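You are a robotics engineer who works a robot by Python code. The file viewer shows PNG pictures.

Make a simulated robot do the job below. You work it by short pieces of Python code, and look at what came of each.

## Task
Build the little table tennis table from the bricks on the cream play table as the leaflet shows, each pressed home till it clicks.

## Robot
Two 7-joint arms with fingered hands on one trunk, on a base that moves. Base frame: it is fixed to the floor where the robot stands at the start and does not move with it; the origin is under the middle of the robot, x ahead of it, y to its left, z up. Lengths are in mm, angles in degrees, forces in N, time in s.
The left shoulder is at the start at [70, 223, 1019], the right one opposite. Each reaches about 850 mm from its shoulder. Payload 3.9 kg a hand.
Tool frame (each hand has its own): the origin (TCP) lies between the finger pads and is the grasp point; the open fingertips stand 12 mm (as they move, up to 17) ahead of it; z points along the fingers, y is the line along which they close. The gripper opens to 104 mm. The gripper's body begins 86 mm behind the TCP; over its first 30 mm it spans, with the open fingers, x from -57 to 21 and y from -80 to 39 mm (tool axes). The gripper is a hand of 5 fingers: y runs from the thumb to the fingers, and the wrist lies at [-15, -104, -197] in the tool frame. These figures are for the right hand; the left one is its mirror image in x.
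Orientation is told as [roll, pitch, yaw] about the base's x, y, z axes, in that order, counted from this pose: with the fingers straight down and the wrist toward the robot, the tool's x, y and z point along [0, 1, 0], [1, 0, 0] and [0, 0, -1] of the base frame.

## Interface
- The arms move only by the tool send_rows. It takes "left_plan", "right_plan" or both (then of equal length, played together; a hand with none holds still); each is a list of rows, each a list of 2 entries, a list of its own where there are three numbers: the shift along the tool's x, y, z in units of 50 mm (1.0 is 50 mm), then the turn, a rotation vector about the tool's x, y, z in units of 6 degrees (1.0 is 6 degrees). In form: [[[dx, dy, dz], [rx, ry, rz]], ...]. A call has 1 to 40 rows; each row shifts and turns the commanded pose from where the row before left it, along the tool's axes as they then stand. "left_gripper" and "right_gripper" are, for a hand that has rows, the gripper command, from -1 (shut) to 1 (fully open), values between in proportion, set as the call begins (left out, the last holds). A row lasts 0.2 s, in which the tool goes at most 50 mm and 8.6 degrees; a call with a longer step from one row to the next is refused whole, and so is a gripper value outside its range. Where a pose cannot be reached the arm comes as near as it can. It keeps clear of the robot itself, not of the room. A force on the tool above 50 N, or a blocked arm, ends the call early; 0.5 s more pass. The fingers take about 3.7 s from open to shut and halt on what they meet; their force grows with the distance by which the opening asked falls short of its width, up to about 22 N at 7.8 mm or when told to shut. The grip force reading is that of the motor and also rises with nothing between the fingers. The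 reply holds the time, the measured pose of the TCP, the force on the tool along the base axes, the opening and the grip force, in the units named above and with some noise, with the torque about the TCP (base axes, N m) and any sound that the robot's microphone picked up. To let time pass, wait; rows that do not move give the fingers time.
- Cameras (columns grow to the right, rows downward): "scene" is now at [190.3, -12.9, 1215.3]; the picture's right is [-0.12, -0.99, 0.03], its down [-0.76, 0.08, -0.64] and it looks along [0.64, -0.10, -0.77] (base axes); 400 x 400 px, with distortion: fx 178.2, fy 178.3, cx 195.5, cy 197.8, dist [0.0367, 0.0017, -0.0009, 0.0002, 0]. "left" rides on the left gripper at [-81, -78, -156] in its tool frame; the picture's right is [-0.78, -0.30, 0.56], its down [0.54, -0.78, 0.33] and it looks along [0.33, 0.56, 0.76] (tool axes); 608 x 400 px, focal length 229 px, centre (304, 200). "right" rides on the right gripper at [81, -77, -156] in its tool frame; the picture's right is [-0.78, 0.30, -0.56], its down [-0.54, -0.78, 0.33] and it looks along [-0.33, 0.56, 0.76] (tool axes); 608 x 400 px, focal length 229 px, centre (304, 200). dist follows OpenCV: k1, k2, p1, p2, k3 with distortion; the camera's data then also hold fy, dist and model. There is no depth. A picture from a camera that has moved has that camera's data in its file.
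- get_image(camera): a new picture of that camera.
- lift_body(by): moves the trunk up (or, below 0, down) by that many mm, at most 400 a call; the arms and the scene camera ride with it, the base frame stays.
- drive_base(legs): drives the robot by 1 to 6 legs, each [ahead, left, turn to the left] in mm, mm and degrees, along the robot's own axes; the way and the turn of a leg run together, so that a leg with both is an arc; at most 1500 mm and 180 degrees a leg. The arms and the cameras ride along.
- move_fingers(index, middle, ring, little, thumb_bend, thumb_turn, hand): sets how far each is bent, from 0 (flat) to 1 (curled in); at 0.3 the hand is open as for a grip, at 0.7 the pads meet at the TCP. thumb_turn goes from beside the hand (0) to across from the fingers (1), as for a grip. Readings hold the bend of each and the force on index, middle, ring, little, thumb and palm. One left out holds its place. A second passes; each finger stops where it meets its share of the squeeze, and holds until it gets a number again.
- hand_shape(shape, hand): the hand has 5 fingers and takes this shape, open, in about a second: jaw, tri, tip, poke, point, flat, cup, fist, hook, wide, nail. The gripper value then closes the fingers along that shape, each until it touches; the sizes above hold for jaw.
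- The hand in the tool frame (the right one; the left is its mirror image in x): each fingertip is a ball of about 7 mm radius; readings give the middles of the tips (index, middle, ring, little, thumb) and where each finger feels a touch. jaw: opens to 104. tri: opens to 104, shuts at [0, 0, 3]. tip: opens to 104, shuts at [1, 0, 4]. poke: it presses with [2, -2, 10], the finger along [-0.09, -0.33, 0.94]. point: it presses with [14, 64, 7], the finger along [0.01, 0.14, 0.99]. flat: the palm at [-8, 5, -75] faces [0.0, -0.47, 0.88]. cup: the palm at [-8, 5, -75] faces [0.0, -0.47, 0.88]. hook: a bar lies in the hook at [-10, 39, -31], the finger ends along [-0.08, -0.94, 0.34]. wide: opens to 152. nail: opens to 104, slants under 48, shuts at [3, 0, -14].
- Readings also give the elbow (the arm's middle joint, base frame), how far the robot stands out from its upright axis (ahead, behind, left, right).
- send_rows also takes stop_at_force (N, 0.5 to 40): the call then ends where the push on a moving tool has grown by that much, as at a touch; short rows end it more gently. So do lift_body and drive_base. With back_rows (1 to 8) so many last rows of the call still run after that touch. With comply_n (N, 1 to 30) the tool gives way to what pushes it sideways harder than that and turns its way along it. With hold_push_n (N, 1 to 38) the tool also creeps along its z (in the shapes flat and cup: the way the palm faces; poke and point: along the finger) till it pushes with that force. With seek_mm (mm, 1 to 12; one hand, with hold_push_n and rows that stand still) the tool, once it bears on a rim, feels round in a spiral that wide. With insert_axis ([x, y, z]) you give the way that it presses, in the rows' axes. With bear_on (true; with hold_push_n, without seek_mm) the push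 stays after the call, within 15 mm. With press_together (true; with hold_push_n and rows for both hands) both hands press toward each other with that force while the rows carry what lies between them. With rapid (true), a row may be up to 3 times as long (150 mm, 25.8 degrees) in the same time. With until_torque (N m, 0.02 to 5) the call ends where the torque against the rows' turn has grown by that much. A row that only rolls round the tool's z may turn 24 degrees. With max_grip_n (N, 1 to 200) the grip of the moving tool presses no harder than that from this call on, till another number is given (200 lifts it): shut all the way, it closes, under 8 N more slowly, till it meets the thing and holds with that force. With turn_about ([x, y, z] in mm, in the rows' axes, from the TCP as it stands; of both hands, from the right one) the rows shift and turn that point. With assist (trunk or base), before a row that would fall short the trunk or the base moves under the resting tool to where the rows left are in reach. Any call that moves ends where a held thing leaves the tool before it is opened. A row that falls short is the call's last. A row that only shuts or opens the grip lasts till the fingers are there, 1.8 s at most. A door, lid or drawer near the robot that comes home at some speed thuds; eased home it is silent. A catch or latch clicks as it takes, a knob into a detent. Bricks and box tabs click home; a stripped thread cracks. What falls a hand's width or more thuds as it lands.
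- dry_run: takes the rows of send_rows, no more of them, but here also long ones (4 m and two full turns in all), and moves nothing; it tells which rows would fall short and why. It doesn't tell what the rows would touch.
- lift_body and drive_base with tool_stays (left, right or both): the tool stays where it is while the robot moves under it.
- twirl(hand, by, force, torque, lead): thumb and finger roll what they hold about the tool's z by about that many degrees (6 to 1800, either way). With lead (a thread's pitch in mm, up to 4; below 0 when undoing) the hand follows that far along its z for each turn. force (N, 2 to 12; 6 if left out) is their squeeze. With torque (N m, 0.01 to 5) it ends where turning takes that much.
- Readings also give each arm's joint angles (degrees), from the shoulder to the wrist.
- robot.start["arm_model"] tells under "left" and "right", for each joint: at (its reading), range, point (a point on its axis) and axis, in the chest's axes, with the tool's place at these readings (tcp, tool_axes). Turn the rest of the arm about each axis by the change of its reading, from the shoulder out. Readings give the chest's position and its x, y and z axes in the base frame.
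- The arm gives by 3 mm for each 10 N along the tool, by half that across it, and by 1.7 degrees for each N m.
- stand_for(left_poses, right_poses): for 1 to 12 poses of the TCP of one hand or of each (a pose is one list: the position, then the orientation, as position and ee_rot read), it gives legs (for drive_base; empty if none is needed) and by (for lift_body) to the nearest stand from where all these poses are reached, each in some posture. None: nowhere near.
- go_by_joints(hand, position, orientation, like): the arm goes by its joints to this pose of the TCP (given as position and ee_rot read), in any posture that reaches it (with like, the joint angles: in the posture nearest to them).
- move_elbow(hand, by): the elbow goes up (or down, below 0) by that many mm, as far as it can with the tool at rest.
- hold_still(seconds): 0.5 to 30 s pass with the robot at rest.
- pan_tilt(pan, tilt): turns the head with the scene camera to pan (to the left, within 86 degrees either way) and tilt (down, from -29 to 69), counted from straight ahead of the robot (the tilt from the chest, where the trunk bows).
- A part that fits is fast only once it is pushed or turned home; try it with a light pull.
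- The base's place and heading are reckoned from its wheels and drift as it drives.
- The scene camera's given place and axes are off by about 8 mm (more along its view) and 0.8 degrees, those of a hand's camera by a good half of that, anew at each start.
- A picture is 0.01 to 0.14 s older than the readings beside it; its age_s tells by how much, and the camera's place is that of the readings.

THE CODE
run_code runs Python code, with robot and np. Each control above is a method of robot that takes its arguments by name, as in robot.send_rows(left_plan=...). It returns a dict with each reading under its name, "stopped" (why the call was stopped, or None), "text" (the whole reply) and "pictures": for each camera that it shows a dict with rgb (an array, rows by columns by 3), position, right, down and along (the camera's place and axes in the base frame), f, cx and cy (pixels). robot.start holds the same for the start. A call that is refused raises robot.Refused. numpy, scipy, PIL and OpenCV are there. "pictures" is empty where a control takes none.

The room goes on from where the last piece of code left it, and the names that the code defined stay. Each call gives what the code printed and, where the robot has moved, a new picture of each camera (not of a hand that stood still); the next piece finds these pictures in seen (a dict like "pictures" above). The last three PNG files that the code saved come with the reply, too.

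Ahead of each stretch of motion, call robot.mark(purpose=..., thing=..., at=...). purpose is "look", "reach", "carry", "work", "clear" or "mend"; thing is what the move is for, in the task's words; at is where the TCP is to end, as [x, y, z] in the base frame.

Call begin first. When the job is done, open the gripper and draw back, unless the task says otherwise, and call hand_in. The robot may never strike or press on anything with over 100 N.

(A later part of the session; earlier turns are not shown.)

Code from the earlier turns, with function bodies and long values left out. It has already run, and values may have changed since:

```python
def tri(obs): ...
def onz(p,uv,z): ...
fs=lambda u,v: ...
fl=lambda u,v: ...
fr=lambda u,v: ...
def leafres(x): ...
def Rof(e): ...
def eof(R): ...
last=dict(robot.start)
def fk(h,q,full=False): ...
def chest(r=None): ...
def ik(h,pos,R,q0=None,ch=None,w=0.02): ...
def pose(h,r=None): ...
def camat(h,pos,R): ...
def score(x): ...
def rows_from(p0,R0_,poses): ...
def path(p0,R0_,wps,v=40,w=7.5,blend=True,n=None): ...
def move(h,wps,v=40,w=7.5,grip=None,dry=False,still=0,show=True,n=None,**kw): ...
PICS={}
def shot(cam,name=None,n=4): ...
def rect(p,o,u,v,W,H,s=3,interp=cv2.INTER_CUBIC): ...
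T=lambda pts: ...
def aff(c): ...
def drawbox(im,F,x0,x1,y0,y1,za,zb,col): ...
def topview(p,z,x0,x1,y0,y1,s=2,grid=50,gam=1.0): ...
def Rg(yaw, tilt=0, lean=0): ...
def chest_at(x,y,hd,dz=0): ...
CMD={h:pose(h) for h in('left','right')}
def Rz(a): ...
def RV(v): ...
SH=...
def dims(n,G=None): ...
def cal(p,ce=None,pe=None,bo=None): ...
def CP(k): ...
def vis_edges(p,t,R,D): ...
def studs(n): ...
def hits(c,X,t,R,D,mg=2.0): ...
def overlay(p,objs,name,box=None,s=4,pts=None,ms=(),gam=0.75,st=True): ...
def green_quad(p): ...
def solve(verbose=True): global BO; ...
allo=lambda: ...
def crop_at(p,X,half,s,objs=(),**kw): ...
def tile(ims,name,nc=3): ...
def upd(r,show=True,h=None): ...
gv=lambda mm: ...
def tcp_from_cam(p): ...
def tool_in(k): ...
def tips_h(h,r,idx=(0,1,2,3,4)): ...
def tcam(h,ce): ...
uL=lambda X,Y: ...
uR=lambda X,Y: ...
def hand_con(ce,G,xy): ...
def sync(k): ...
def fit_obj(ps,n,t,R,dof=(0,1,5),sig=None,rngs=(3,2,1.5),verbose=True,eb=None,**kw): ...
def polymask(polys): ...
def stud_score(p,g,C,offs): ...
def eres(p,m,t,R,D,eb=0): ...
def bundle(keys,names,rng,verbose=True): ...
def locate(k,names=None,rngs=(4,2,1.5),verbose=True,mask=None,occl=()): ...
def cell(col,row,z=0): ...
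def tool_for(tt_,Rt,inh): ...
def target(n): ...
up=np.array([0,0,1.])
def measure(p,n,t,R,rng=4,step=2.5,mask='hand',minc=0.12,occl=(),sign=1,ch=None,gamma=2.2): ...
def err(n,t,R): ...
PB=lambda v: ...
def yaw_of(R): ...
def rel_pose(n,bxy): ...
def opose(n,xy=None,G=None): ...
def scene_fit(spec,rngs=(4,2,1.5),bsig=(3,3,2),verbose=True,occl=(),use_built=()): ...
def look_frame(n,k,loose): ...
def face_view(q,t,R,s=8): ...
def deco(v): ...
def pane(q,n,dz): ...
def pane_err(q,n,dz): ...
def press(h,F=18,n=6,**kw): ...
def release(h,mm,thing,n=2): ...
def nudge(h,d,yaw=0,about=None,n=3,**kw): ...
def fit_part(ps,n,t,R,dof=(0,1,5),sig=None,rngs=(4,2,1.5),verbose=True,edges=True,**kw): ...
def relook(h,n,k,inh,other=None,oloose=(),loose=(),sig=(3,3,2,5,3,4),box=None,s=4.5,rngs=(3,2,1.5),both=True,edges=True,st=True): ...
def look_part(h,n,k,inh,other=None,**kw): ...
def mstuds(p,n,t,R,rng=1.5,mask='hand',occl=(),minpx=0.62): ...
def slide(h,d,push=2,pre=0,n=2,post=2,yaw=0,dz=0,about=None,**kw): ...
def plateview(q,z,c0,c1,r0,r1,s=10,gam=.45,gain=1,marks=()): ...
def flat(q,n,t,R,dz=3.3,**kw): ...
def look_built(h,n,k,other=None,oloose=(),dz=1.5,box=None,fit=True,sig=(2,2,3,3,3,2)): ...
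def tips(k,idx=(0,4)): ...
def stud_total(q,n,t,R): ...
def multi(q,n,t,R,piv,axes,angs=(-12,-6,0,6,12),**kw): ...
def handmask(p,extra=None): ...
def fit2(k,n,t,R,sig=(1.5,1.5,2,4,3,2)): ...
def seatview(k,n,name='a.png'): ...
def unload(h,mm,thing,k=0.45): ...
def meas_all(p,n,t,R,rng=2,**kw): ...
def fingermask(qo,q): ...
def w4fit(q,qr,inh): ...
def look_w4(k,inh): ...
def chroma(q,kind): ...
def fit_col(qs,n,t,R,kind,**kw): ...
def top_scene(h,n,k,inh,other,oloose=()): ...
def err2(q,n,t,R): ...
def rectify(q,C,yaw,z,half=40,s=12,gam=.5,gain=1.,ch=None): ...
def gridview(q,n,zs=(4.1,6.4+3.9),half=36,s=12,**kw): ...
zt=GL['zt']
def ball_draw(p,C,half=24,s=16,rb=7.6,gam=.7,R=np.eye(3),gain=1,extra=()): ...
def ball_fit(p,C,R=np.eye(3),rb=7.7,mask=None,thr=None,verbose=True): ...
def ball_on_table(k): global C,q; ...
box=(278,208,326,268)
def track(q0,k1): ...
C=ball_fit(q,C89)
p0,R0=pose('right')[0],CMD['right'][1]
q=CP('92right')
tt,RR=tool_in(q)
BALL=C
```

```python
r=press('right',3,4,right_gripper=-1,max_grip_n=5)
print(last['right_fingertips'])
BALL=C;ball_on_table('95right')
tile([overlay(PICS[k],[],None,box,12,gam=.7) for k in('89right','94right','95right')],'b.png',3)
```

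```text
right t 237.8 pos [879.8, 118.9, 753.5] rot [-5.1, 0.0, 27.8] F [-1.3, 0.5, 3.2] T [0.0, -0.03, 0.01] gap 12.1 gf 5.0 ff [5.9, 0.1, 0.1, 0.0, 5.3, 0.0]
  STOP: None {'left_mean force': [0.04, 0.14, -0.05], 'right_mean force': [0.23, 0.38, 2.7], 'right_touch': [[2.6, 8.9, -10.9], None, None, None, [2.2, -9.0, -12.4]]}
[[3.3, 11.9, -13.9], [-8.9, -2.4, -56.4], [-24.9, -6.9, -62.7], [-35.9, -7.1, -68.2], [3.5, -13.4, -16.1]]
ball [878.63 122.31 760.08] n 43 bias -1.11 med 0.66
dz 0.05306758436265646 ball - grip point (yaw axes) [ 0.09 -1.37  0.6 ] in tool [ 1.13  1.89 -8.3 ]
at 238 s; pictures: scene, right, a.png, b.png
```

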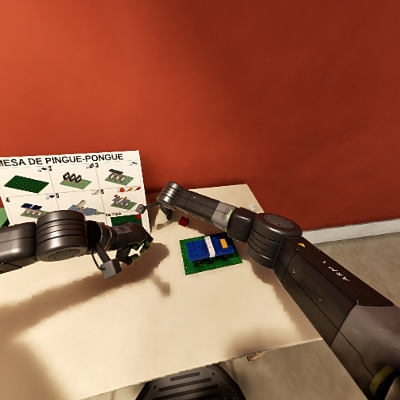

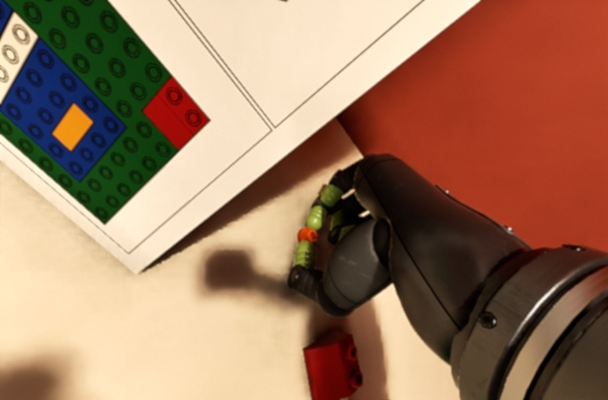

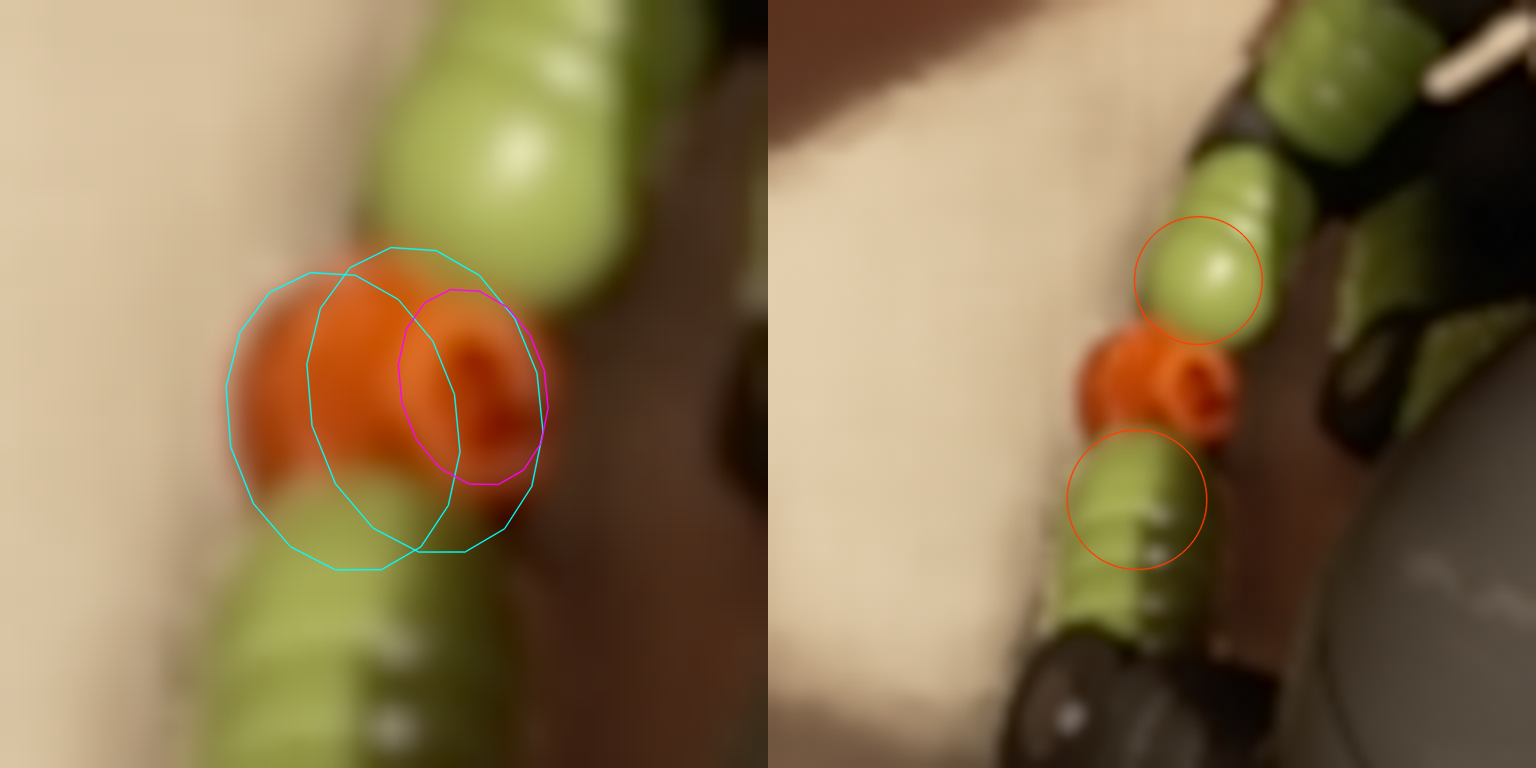

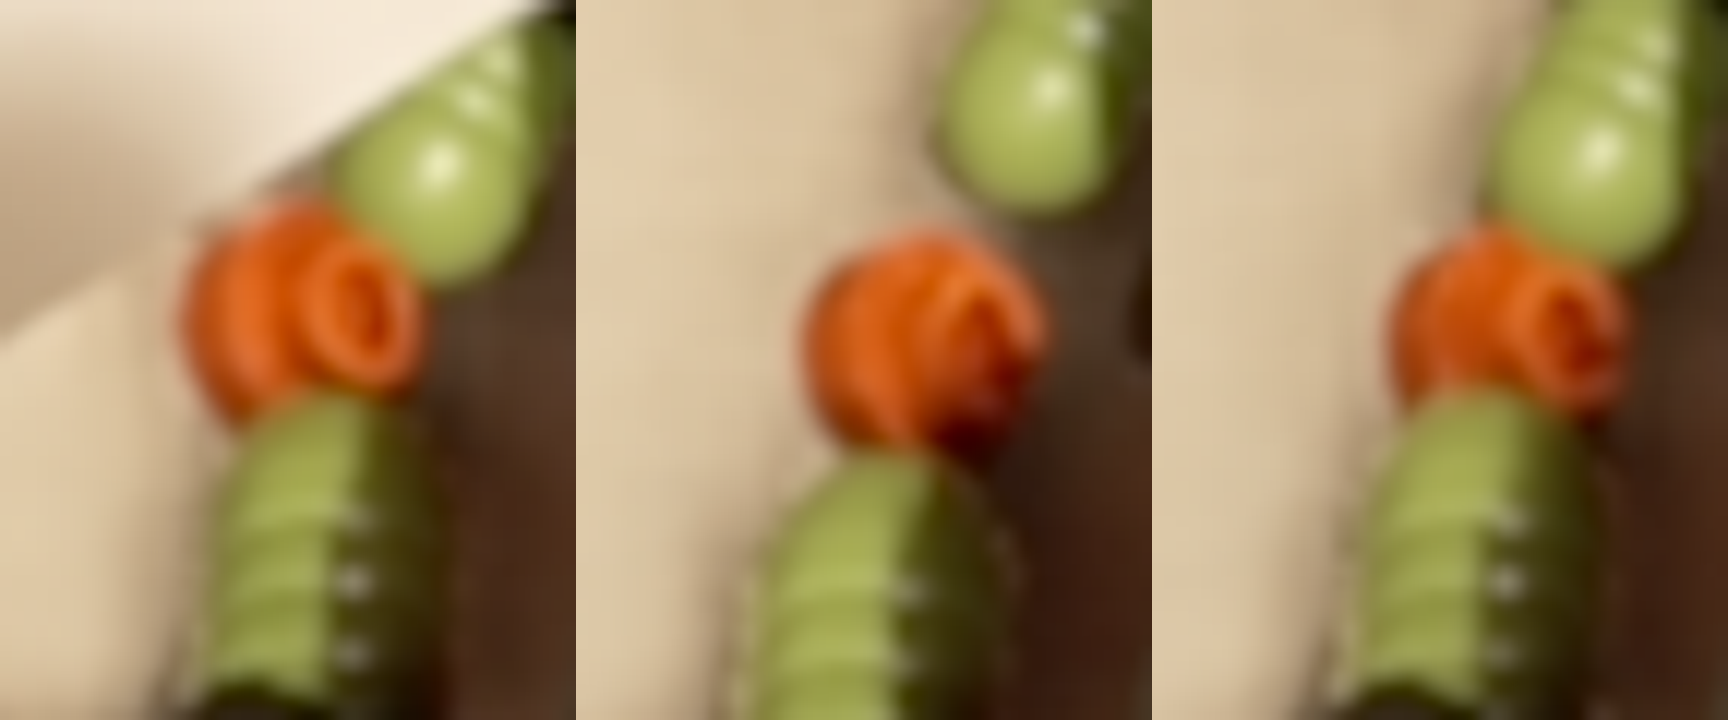

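```python
robot.mark(purpose='carry',thing='orange round plate (ball)',at=(target('ball')[0]-4*up).tolist())
q95=q;C95=C
p0,R0=CMD['right']
r=move('right',[(p0+14*up,R0)],n=3)
print(last['right_fingertips'])
shot('right','96right',16)
tile([overlay(PICS[k],[],None,box,12,gam=.7) for k in('95right','96right','90right')],'a.png',3)
```

```text
right t 238.9 pos [880.6, 118.5, 766.9] rot [-5.1, 0.1, 27.8] F [-0.7, -0.3, -0.5] T [-0.01, -0.01, -0.03] gap 11.2 gf 5.0 ff [3.6, 0.1, 0.0, 0.1, 3.8, 0.1]
  STOP: None {'right_touch': [[2.3, 7.4, -9.1], None, None, None, [2.2, -9.2, -9.5]]}
[[3.3, 11.9, -13.9], [-8.9, -2.9, -56.8], [-25.2, -5.1, -63.4], [-37.0, -6.2, -68.9], [3.2, -13.8, -14.9]]
at 239 s; pictures: scene, right, a.png
```

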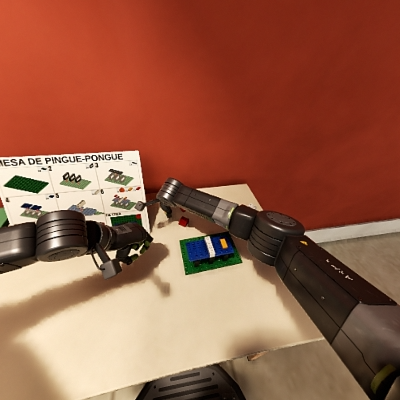

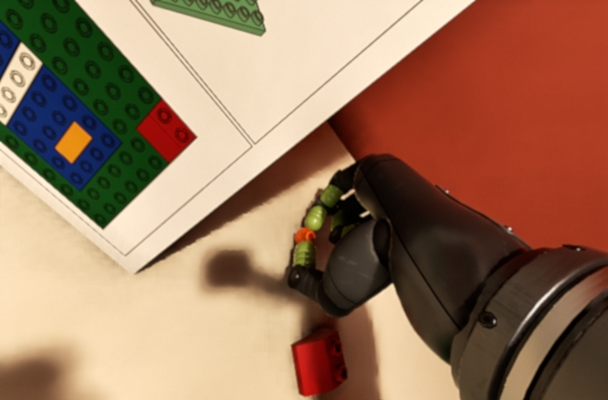

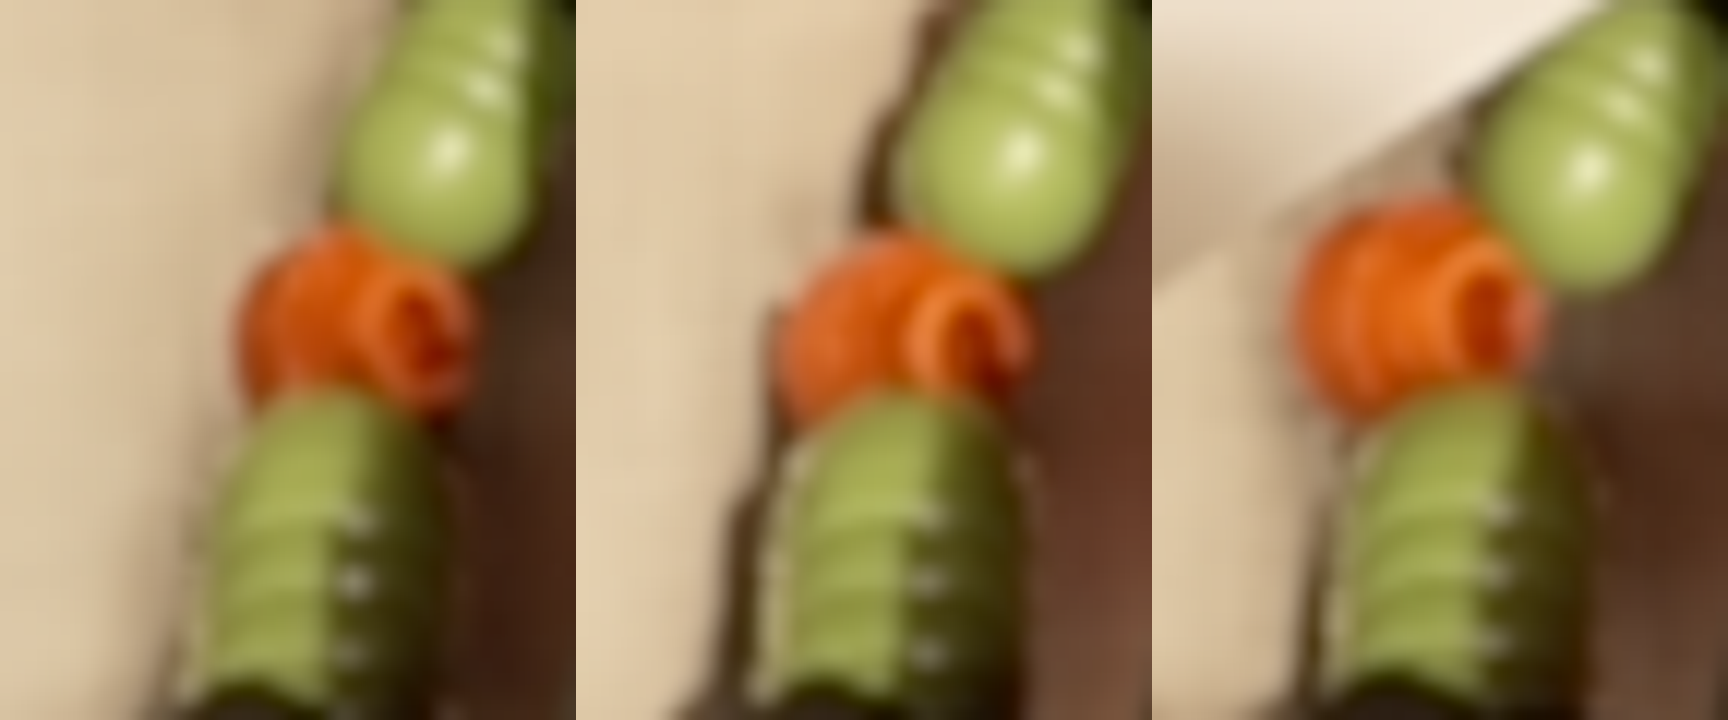

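```python
SH['ball']=(1,1,0.4,1)
tt,RR=tool_in(q95);INH=(np.array([1.1,1.8,-5.1]),Rg(14,-5).T@Rz(15))
tb,Rtb=tool_for(*target('ball'),INH);print(tb,eof(Rtb))
wps=[(np.array([865,85,803.]),Rg(26,-5)),(np.array([815,10,835.]),Rg(22,-5)),(np.array([760,-35,843.]),Rg(17,-5)),(tb+up*20,Rtb)]
r=move('right',wps,dry=True,v=32)
if 'every row is in reach' in r['text']:
    r=move('right',wps,v=32)
    print(last['right_fingertips'])
    qs=top_scene('right','ball','97',INH,'left');q,ql=qs
    tt,RR=tool_in(q);t=tt+RR@INH[0];R=RR@INH[1];err2(q,'ball',t,R)
    tile([overlay(PICS[k],[],None,box,12,gam=.7) for k in('95right','96right','97right')],'a.png',3)
    seat=target('ball')[0]
    tile([ball_draw(q,t,48,8,gam=.5,extra=[seat+4.1*up]),ball_draw(ql,t,48,8,gam=.5,extra=[seat+4.1*up])],'b.png',3)
```

```text
[683.52 -37.94 812.69] [-5.    0.   13.99]
every row is in reach
right fingertips at the last pose, as now bent (base frame): [[695.0, -31.0, 845.0], [682.0, -43.0, 889.0], [684.0, -58.0, 897.0], [686.0, -70.0, 903.0], [669.0, -37.0, 846.0]]
right t 242.3 pos [684.7, -37.0, 832.8] rot [-4.9, 0.0, 14.2] F [0.2, 0.2, -0.5] T [0.01, 0.0, 0.01] gap 11.2 gf 5.4 ff [3.6, 0.1, 0.1, 0.0, 3.9, 0.0]
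  STOP: None {'right_touch': [[3.2, 6.7, -8.3], None, None, None, [3.5, -9.2, -8.9]]}
[[4.2, 12.0, -14.6], [-8.9, -2.9, -56.8], [-25.2, -5.1, -63.4], [-37.0, -6.2, -68.9], [3.2, -13.8, -14.9]]
base [714.24 -54.63  15.07] moved [-0.04 -1.65  0.07] {'97right': [-0.29, 1.23, 0.41, 0.07, 0.01, 0.01], '97left': [0.3, -1.05, -0.23, -0.06, -0.02, -0.01]} {'97right:base': 95, '97left:base': 87} med 0.08
blue studs 12 [0.09 0.23 0.  ] [0.17 0.11 0.  ]
ball OFF [ 1.06  3.08 18.08] rot [0.08 0.19 0.18]
at 242 s; pictures: scene, right, a.png, b.png
```

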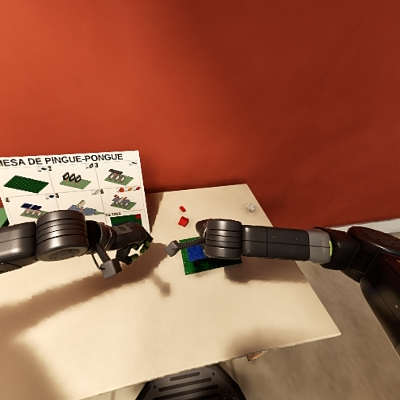

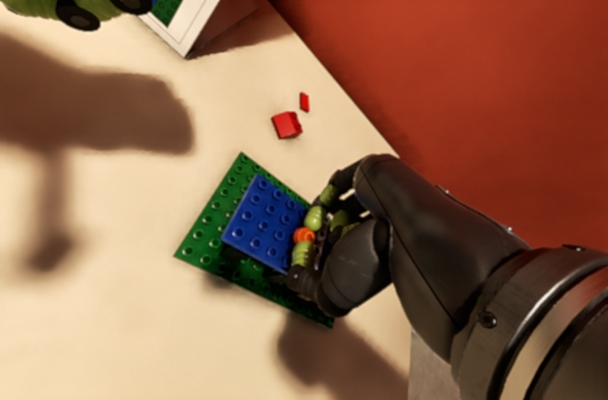

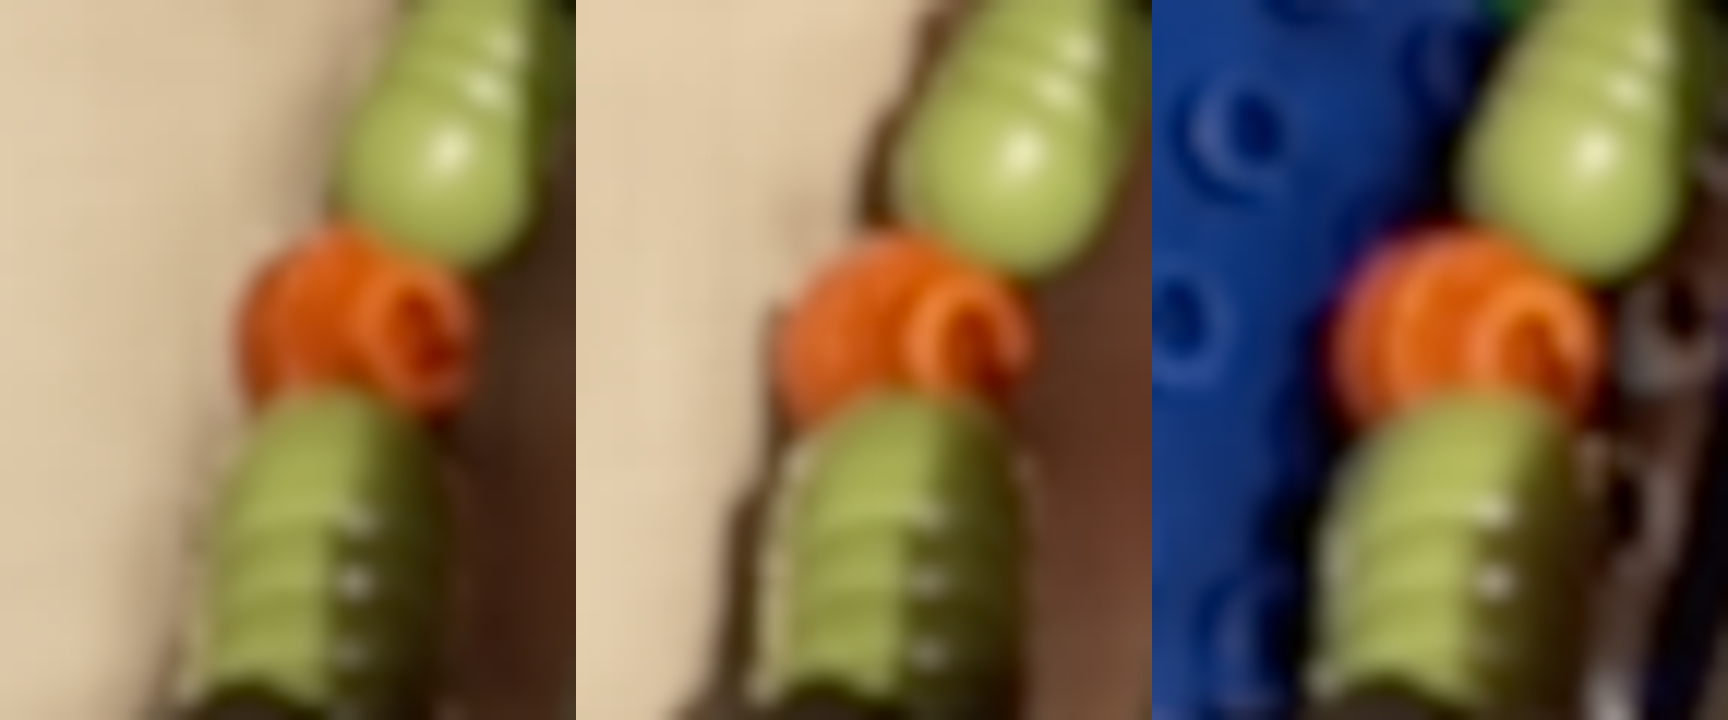

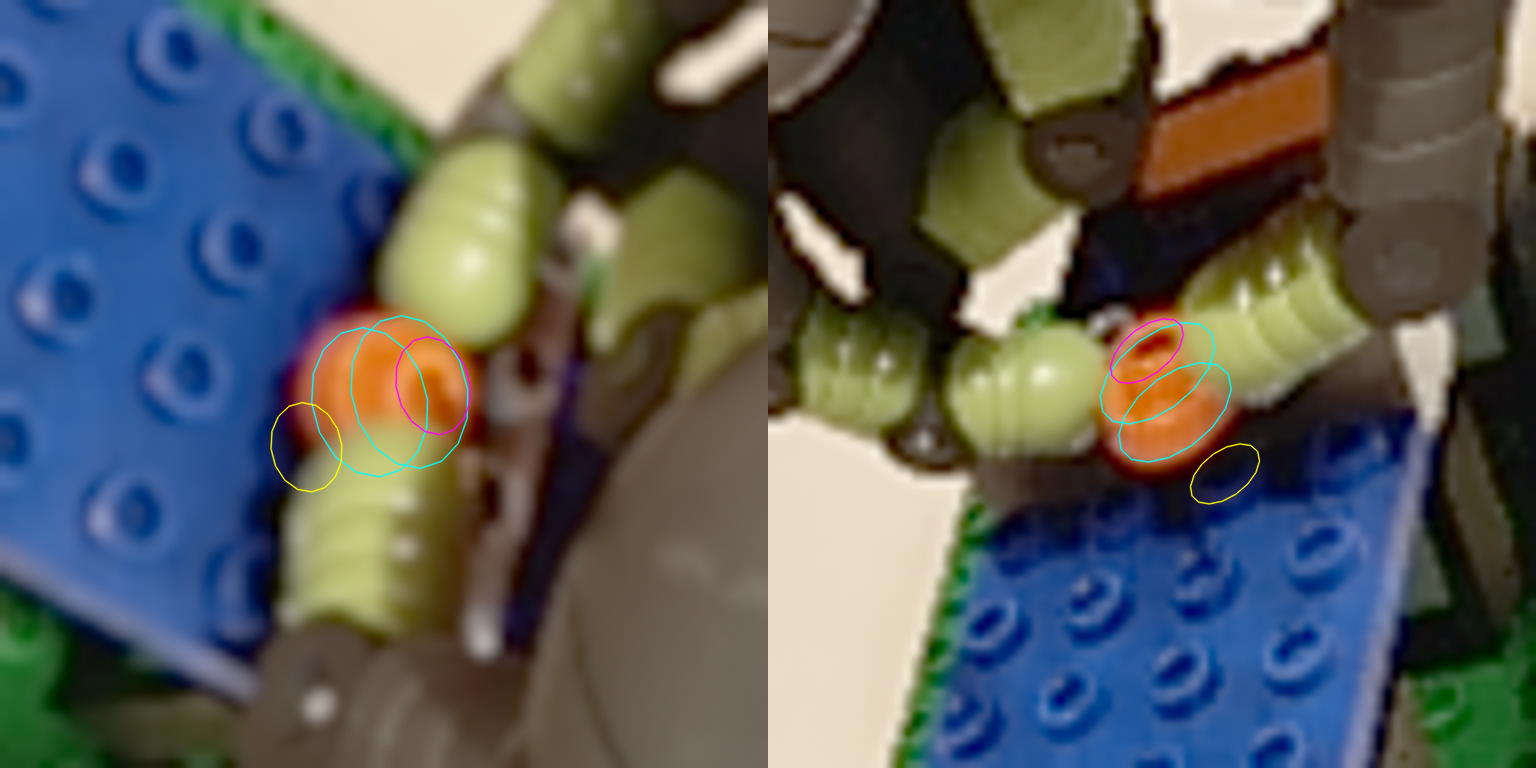

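```python
sync(q)
r=slide('right',(-0.9,-2.2),dz=-8,n=2,post=5,push=2)
def ball_look(k):
    global q,ql,t,R,seat
    qs=top_scene('right','ball',k,INH,'left');q,ql=qs
    tt,RR=tool_in(q);t=tt+RR@INH[0];R=RR@INH[1];err2(q,'ball',t,R)
    seat=target('ball')[0]+PB(q['ref']);ex=[seat+PB([16*i,16*j,3.5]) for i in(-1,0,1,2) for j in(1,2)]
    tile([ball_draw(q,seat+3.3*up,32,12,gam=.55,extra=ex,rb=7.8),ball_draw(ql,seat+3.3*up,32,12,gam=.55,extra=ex,rb=7.8),crop_at(q,seat+7.3*up,32,12,gam=.7),crop_at(ql,seat+7.3*up,32,12,gam=.7)],'b.png',2)
ball_look('98')
```

```text
sync right [ 0.18  1.81 -1.32] [0.03 0.21 0.25]
right t 243.8 pos [683.8, -40.9, 820.2] rot [-4.9, 0.0, 14.2] F [-0.4, 0.0, -0.1] T [0.0, -0.03, -0.03] gap 11.2 gf 5.3 ff [3.7, 0.0, 0.0, 0.0, 4.0, 0.0]
  STOP: None {'left_mean force': [-0.07, 0.0, 0.04], 'right_mean force': [-0.14, 0.22, -0.17], 'right_touch': [[2.9, 6.8, -8.8], None, None, None, [3.0, -8.2, -8.5]]}
base [714.72 -53.36  15.1 ] moved [0.47 1.27 0.04] {'98right': [-0.58, 0.05, -0.09, 0.01, 0.03, -0.05], '98left': [0.53, -0.19, -0.3, -0.02, -0.04, 0.05]} {'98right:base': 93, '98left:base': 84} med 0.09
blue studs 12 [0.1  0.21 0.  ] [0.14 0.12 0.  ]
ball OFF [-0.39  0.1   5.34] rot [0.07 0.15 0.18]
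at 244 s; pictures: scene, right, b.png
```

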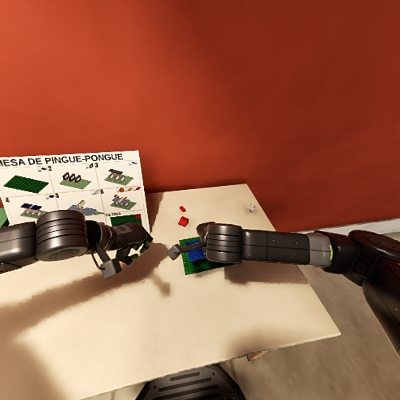

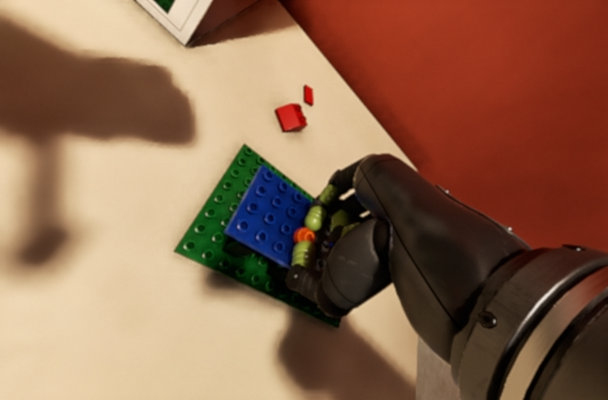

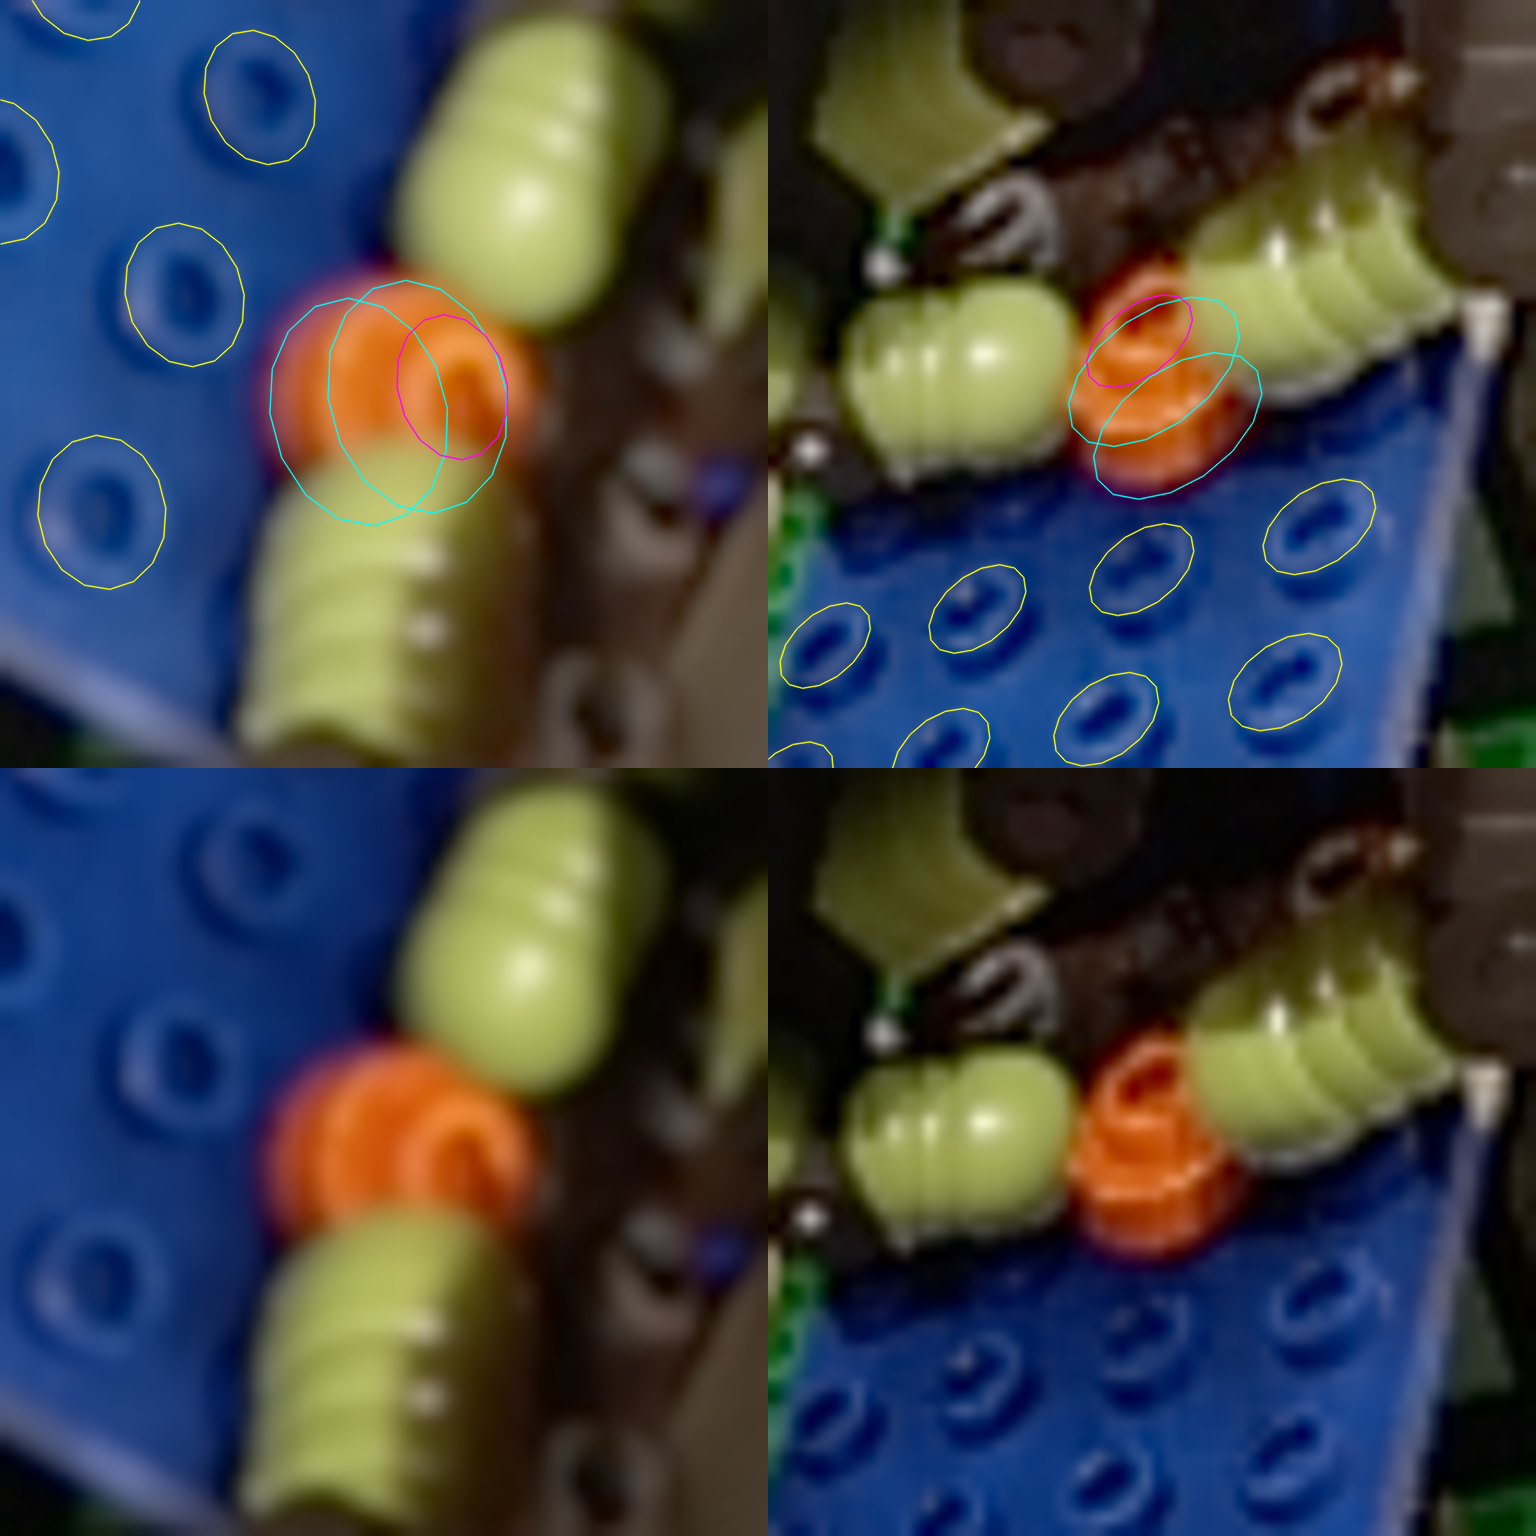

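```python
sync(q)
r=press('right',2.5,4)
ball_look('99')
```

```text
sync right [-0.24  2.75 -1.56] [-0.07  0.14  0.08]
right t 245.0 pos [685.1, -41.4, 815.7] rot [-4.8, 0.1, 14.3] F [0.5, 0.0, 2.4] T [0.01, -0.03, -0.01] gap 11.3 gf 4.9 ff [5.3, 0.0, 0.0, 0.0, 5.1, 0.0]
  STOP: None {'left_mean force': [-0.06, -0.11, 0.15], 'right_mean force': [0.26, -0.17, 1.0], 'right_touch': [[3.2, 7.6, -9.1], None, None, None, [2.8, -9.3, -8.4]]}
base [713.95 -53.3   15.08] moved [-0.77  0.06 -0.03] {'99right': [-0.17, 0.42, 0.51, 0.03, 0.01, -0.02], '99left': [0.25, -0.43, -0.3, -0.02, -0.03, 0.02]} {'99right:base': 91, '99left:base': 83} med 0.1
blue studs 11 [0.03 0.31 0.  ] [0.19 0.15 0.  ]
ball OFF [ 0.3  -0.81  1.83] rot [0.14 0.01 0.22]
at 245 s; pictures: scene, right, b.png
```

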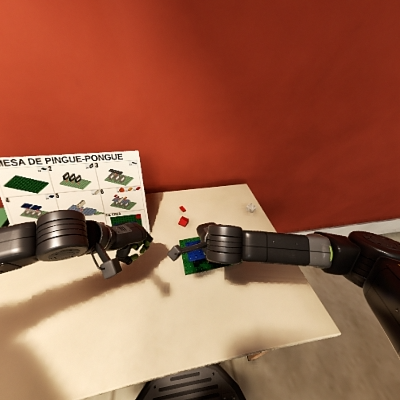

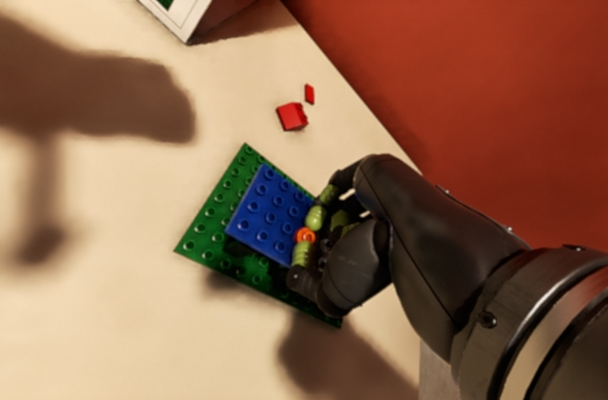

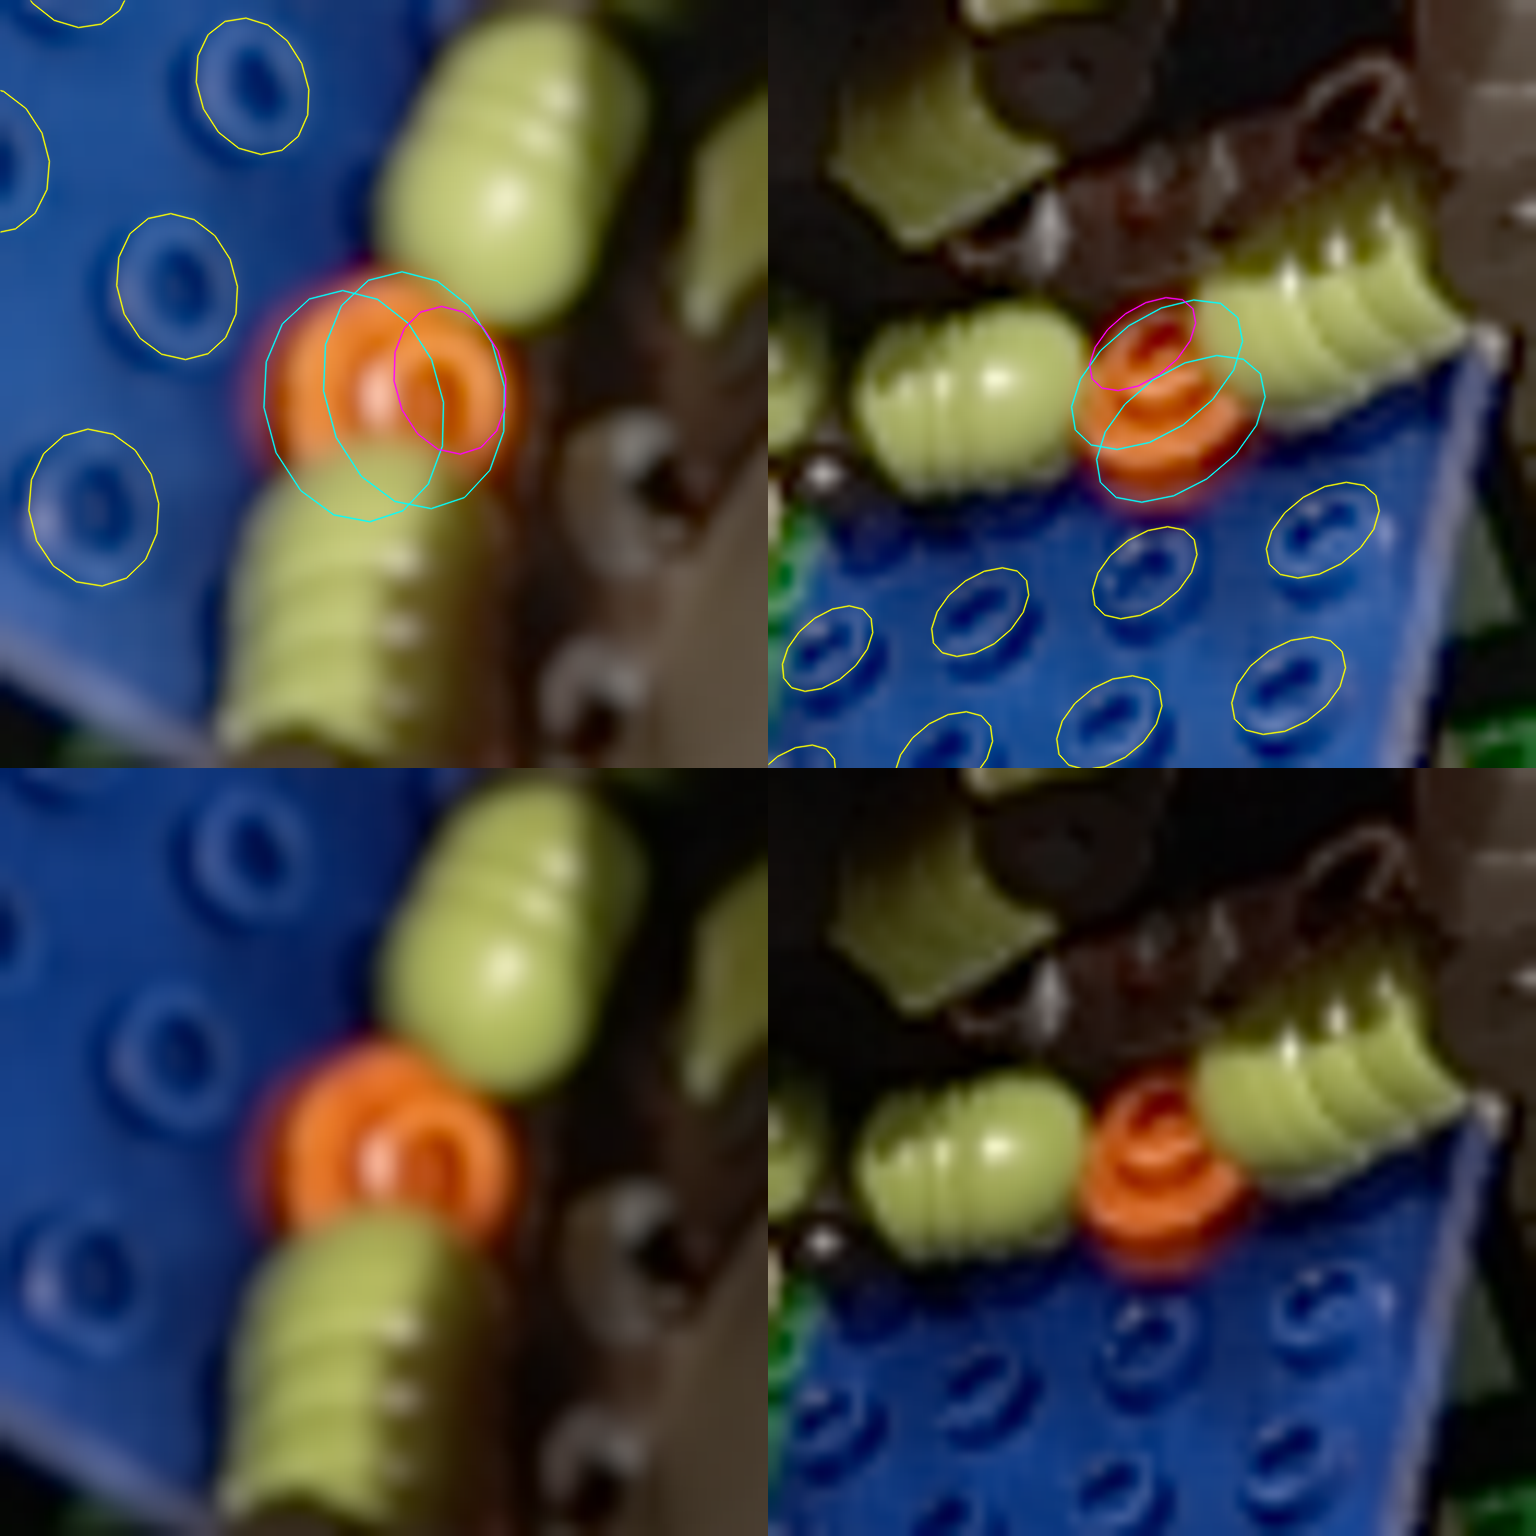

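```python
sync(q)
robot.mark(purpose='work',thing='orange round plate (ball)',at=(CMD['right'][0]-2*up).tolist())
ax=(CMD['right'][1].T@[0,0,-1]).tolist()
r=press('right',7,5,insert_axis=ax)
ball_look('100')
```

```text
sync right [-1.48  2.71 -0.58] [-0.04 -0.1  -0.01]
right t 246.2 pos [683.7, -40.5, 815.1] rot [-4.7, 0.0, 14.3] F [0.3, -0.8, 6.7] T [0.03, 0.0, 0.0] gap 11.6 gf 4.9 ff [7.7, 0.0, 0.0, 0.0, 7.1, 0.0]
  STOP: None {'left_mean force': [0.09, 0.25, 0.1], 'right_mean force': [0.16, -0.57, 4.85], 'right_touch': [[2.8, 7.4, -8.9], None, None, None, [2.8, -9.8, -8.0]]}
base [713.19 -53.72  15.02] moved [-0.76 -0.42 -0.06] {'100right': [0.18, 0.61, 0.54, 0.03, -0.02, 0.02], '100left': [-0.09, -0.56, -0.29, -0.03, -0.01, -0.03]} {'100right:base': 91, '100left:base': 83} med 0.09
blue studs 11 [0.18 0.28 0.  ] [0.16 0.11 0.  ]
ball OFF [ 0.55 -0.34  0.75] rot [0.2  0.01 0.23]
at 246 s; pictures: scene, b.png
```

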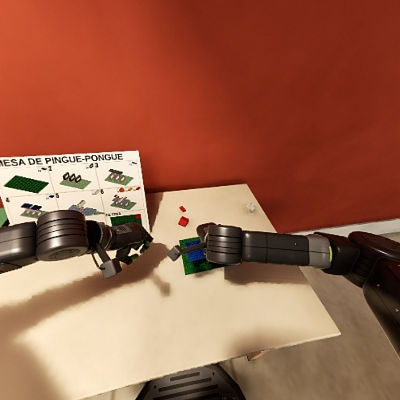

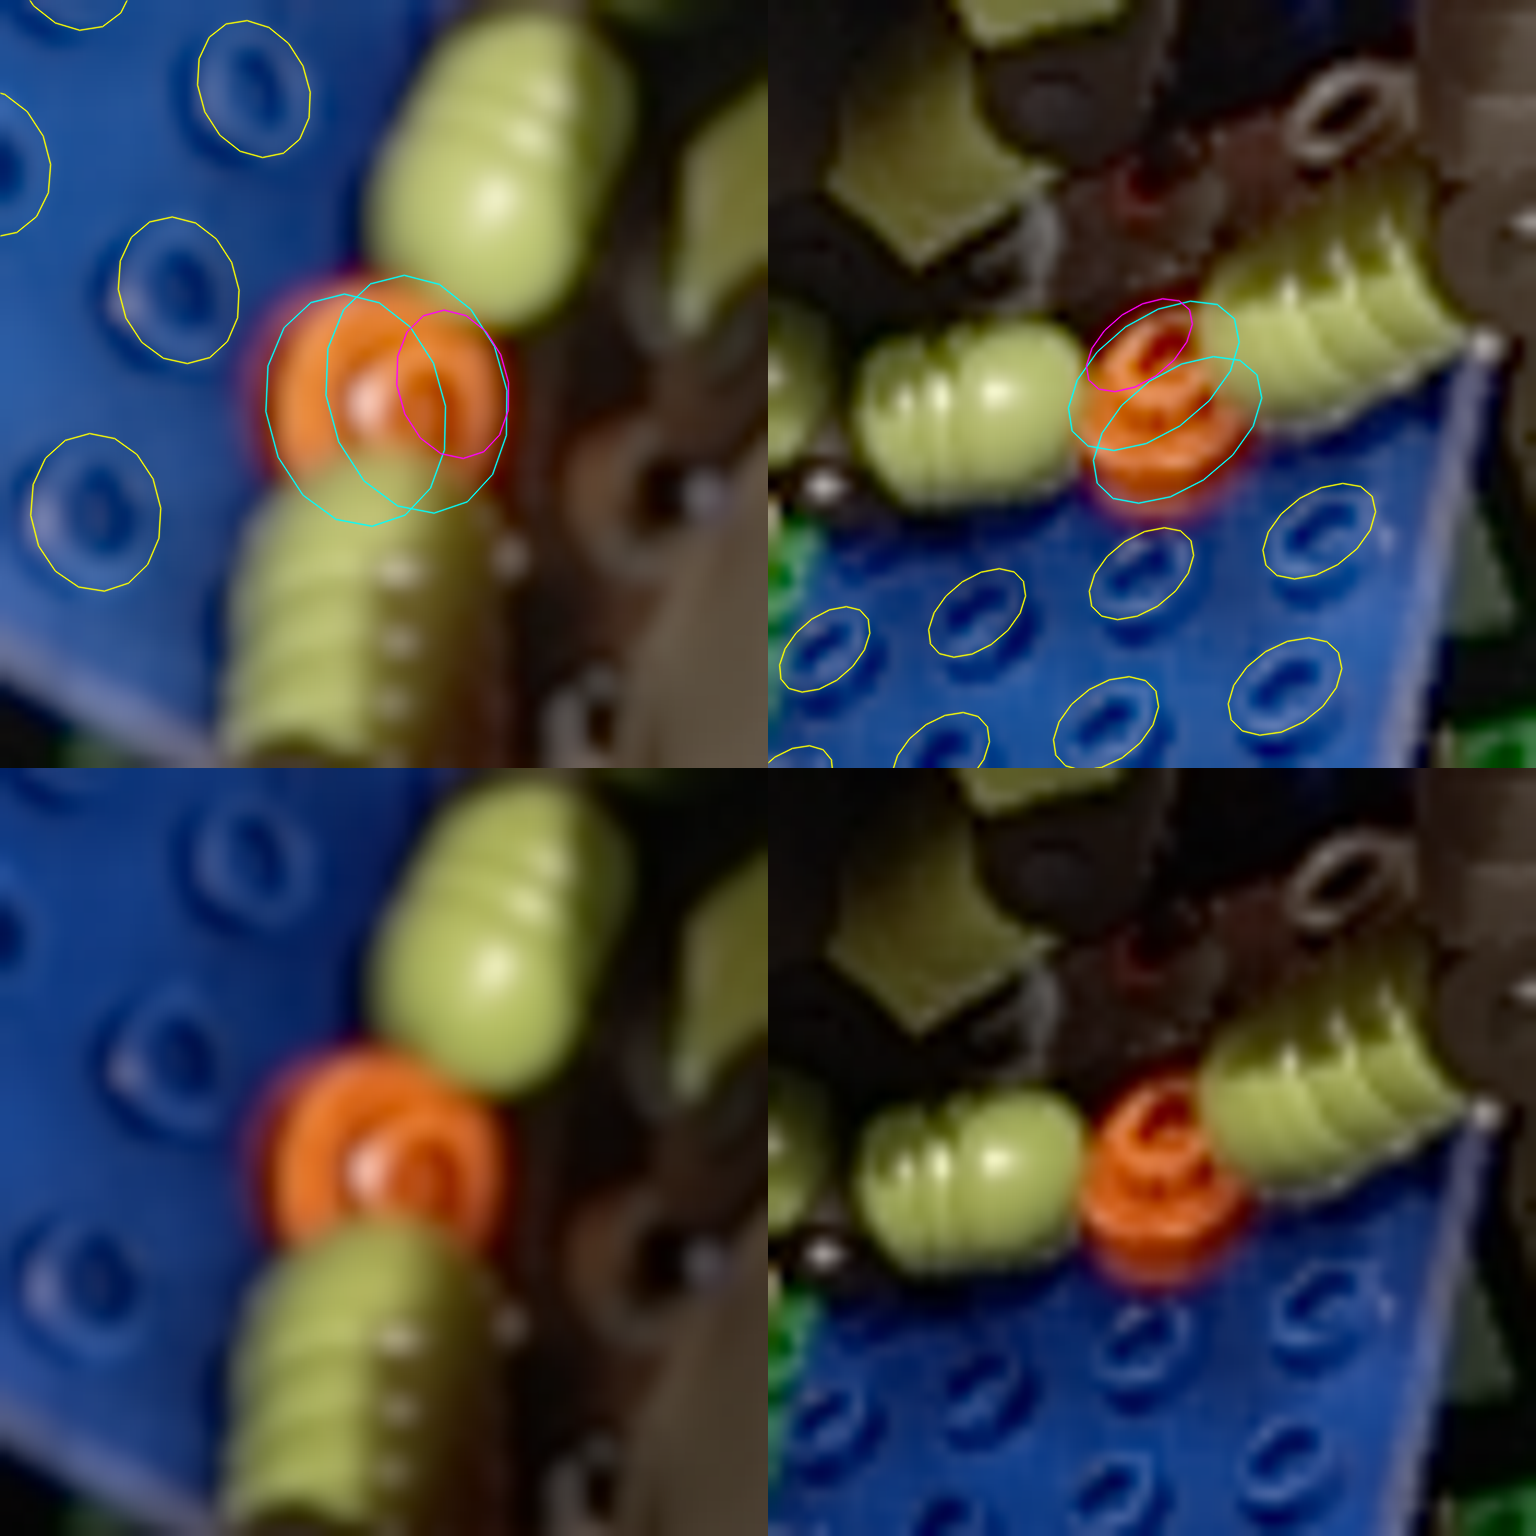

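```python
sync(q)
r=slide('right',(1.2,-0.8),dz=0.8,n=2,post=3,push=3,insert_axis=ax)
ball_look('101')
```

```text
sync right [-0.55  1.96 -1.06] [-0.1  -0.01 -0.06]
right t 247.4 pos [684.0, -40.6, 815.2] rot [-4.8, 0.1, 14.4] F [-0.6, 0.8, 2.5] T [-0.03, -0.02, 0.01] gap 11.6 gf 4.7 ff [5.0, 0.0, 0.1, 0.0, 6.1, 0.1]
  STOP: None {'left_mean force': [0.02, 0.19, 0.18], 'right_mean force': [-1.31, 0.37, 2.81], 'right_touch': [[3.3, 7.6, -8.9], None, None, None, [2.1, -10.3, -7.6]]}
base [713.99 -54.6   15.07] moved [ 0.8  -0.88  0.05] {'101right': [-0.33, 1.3, 0.88, 0.08, -0.01, 0.0], '101left': [0.24, -1.2, -0.27, -0.07, -0.02, -0.01]} {'101right:base': 91, '101left:base': 83} med 0.09
blue studs 11 [-0.01  0.31  0.  ] [0.16 0.11 0.  ]
ball OFF [ 0.78 -0.44  0.71] rot [0.14 0.07 0.3 ]
at 247 s; pictures: scene, b.png
```

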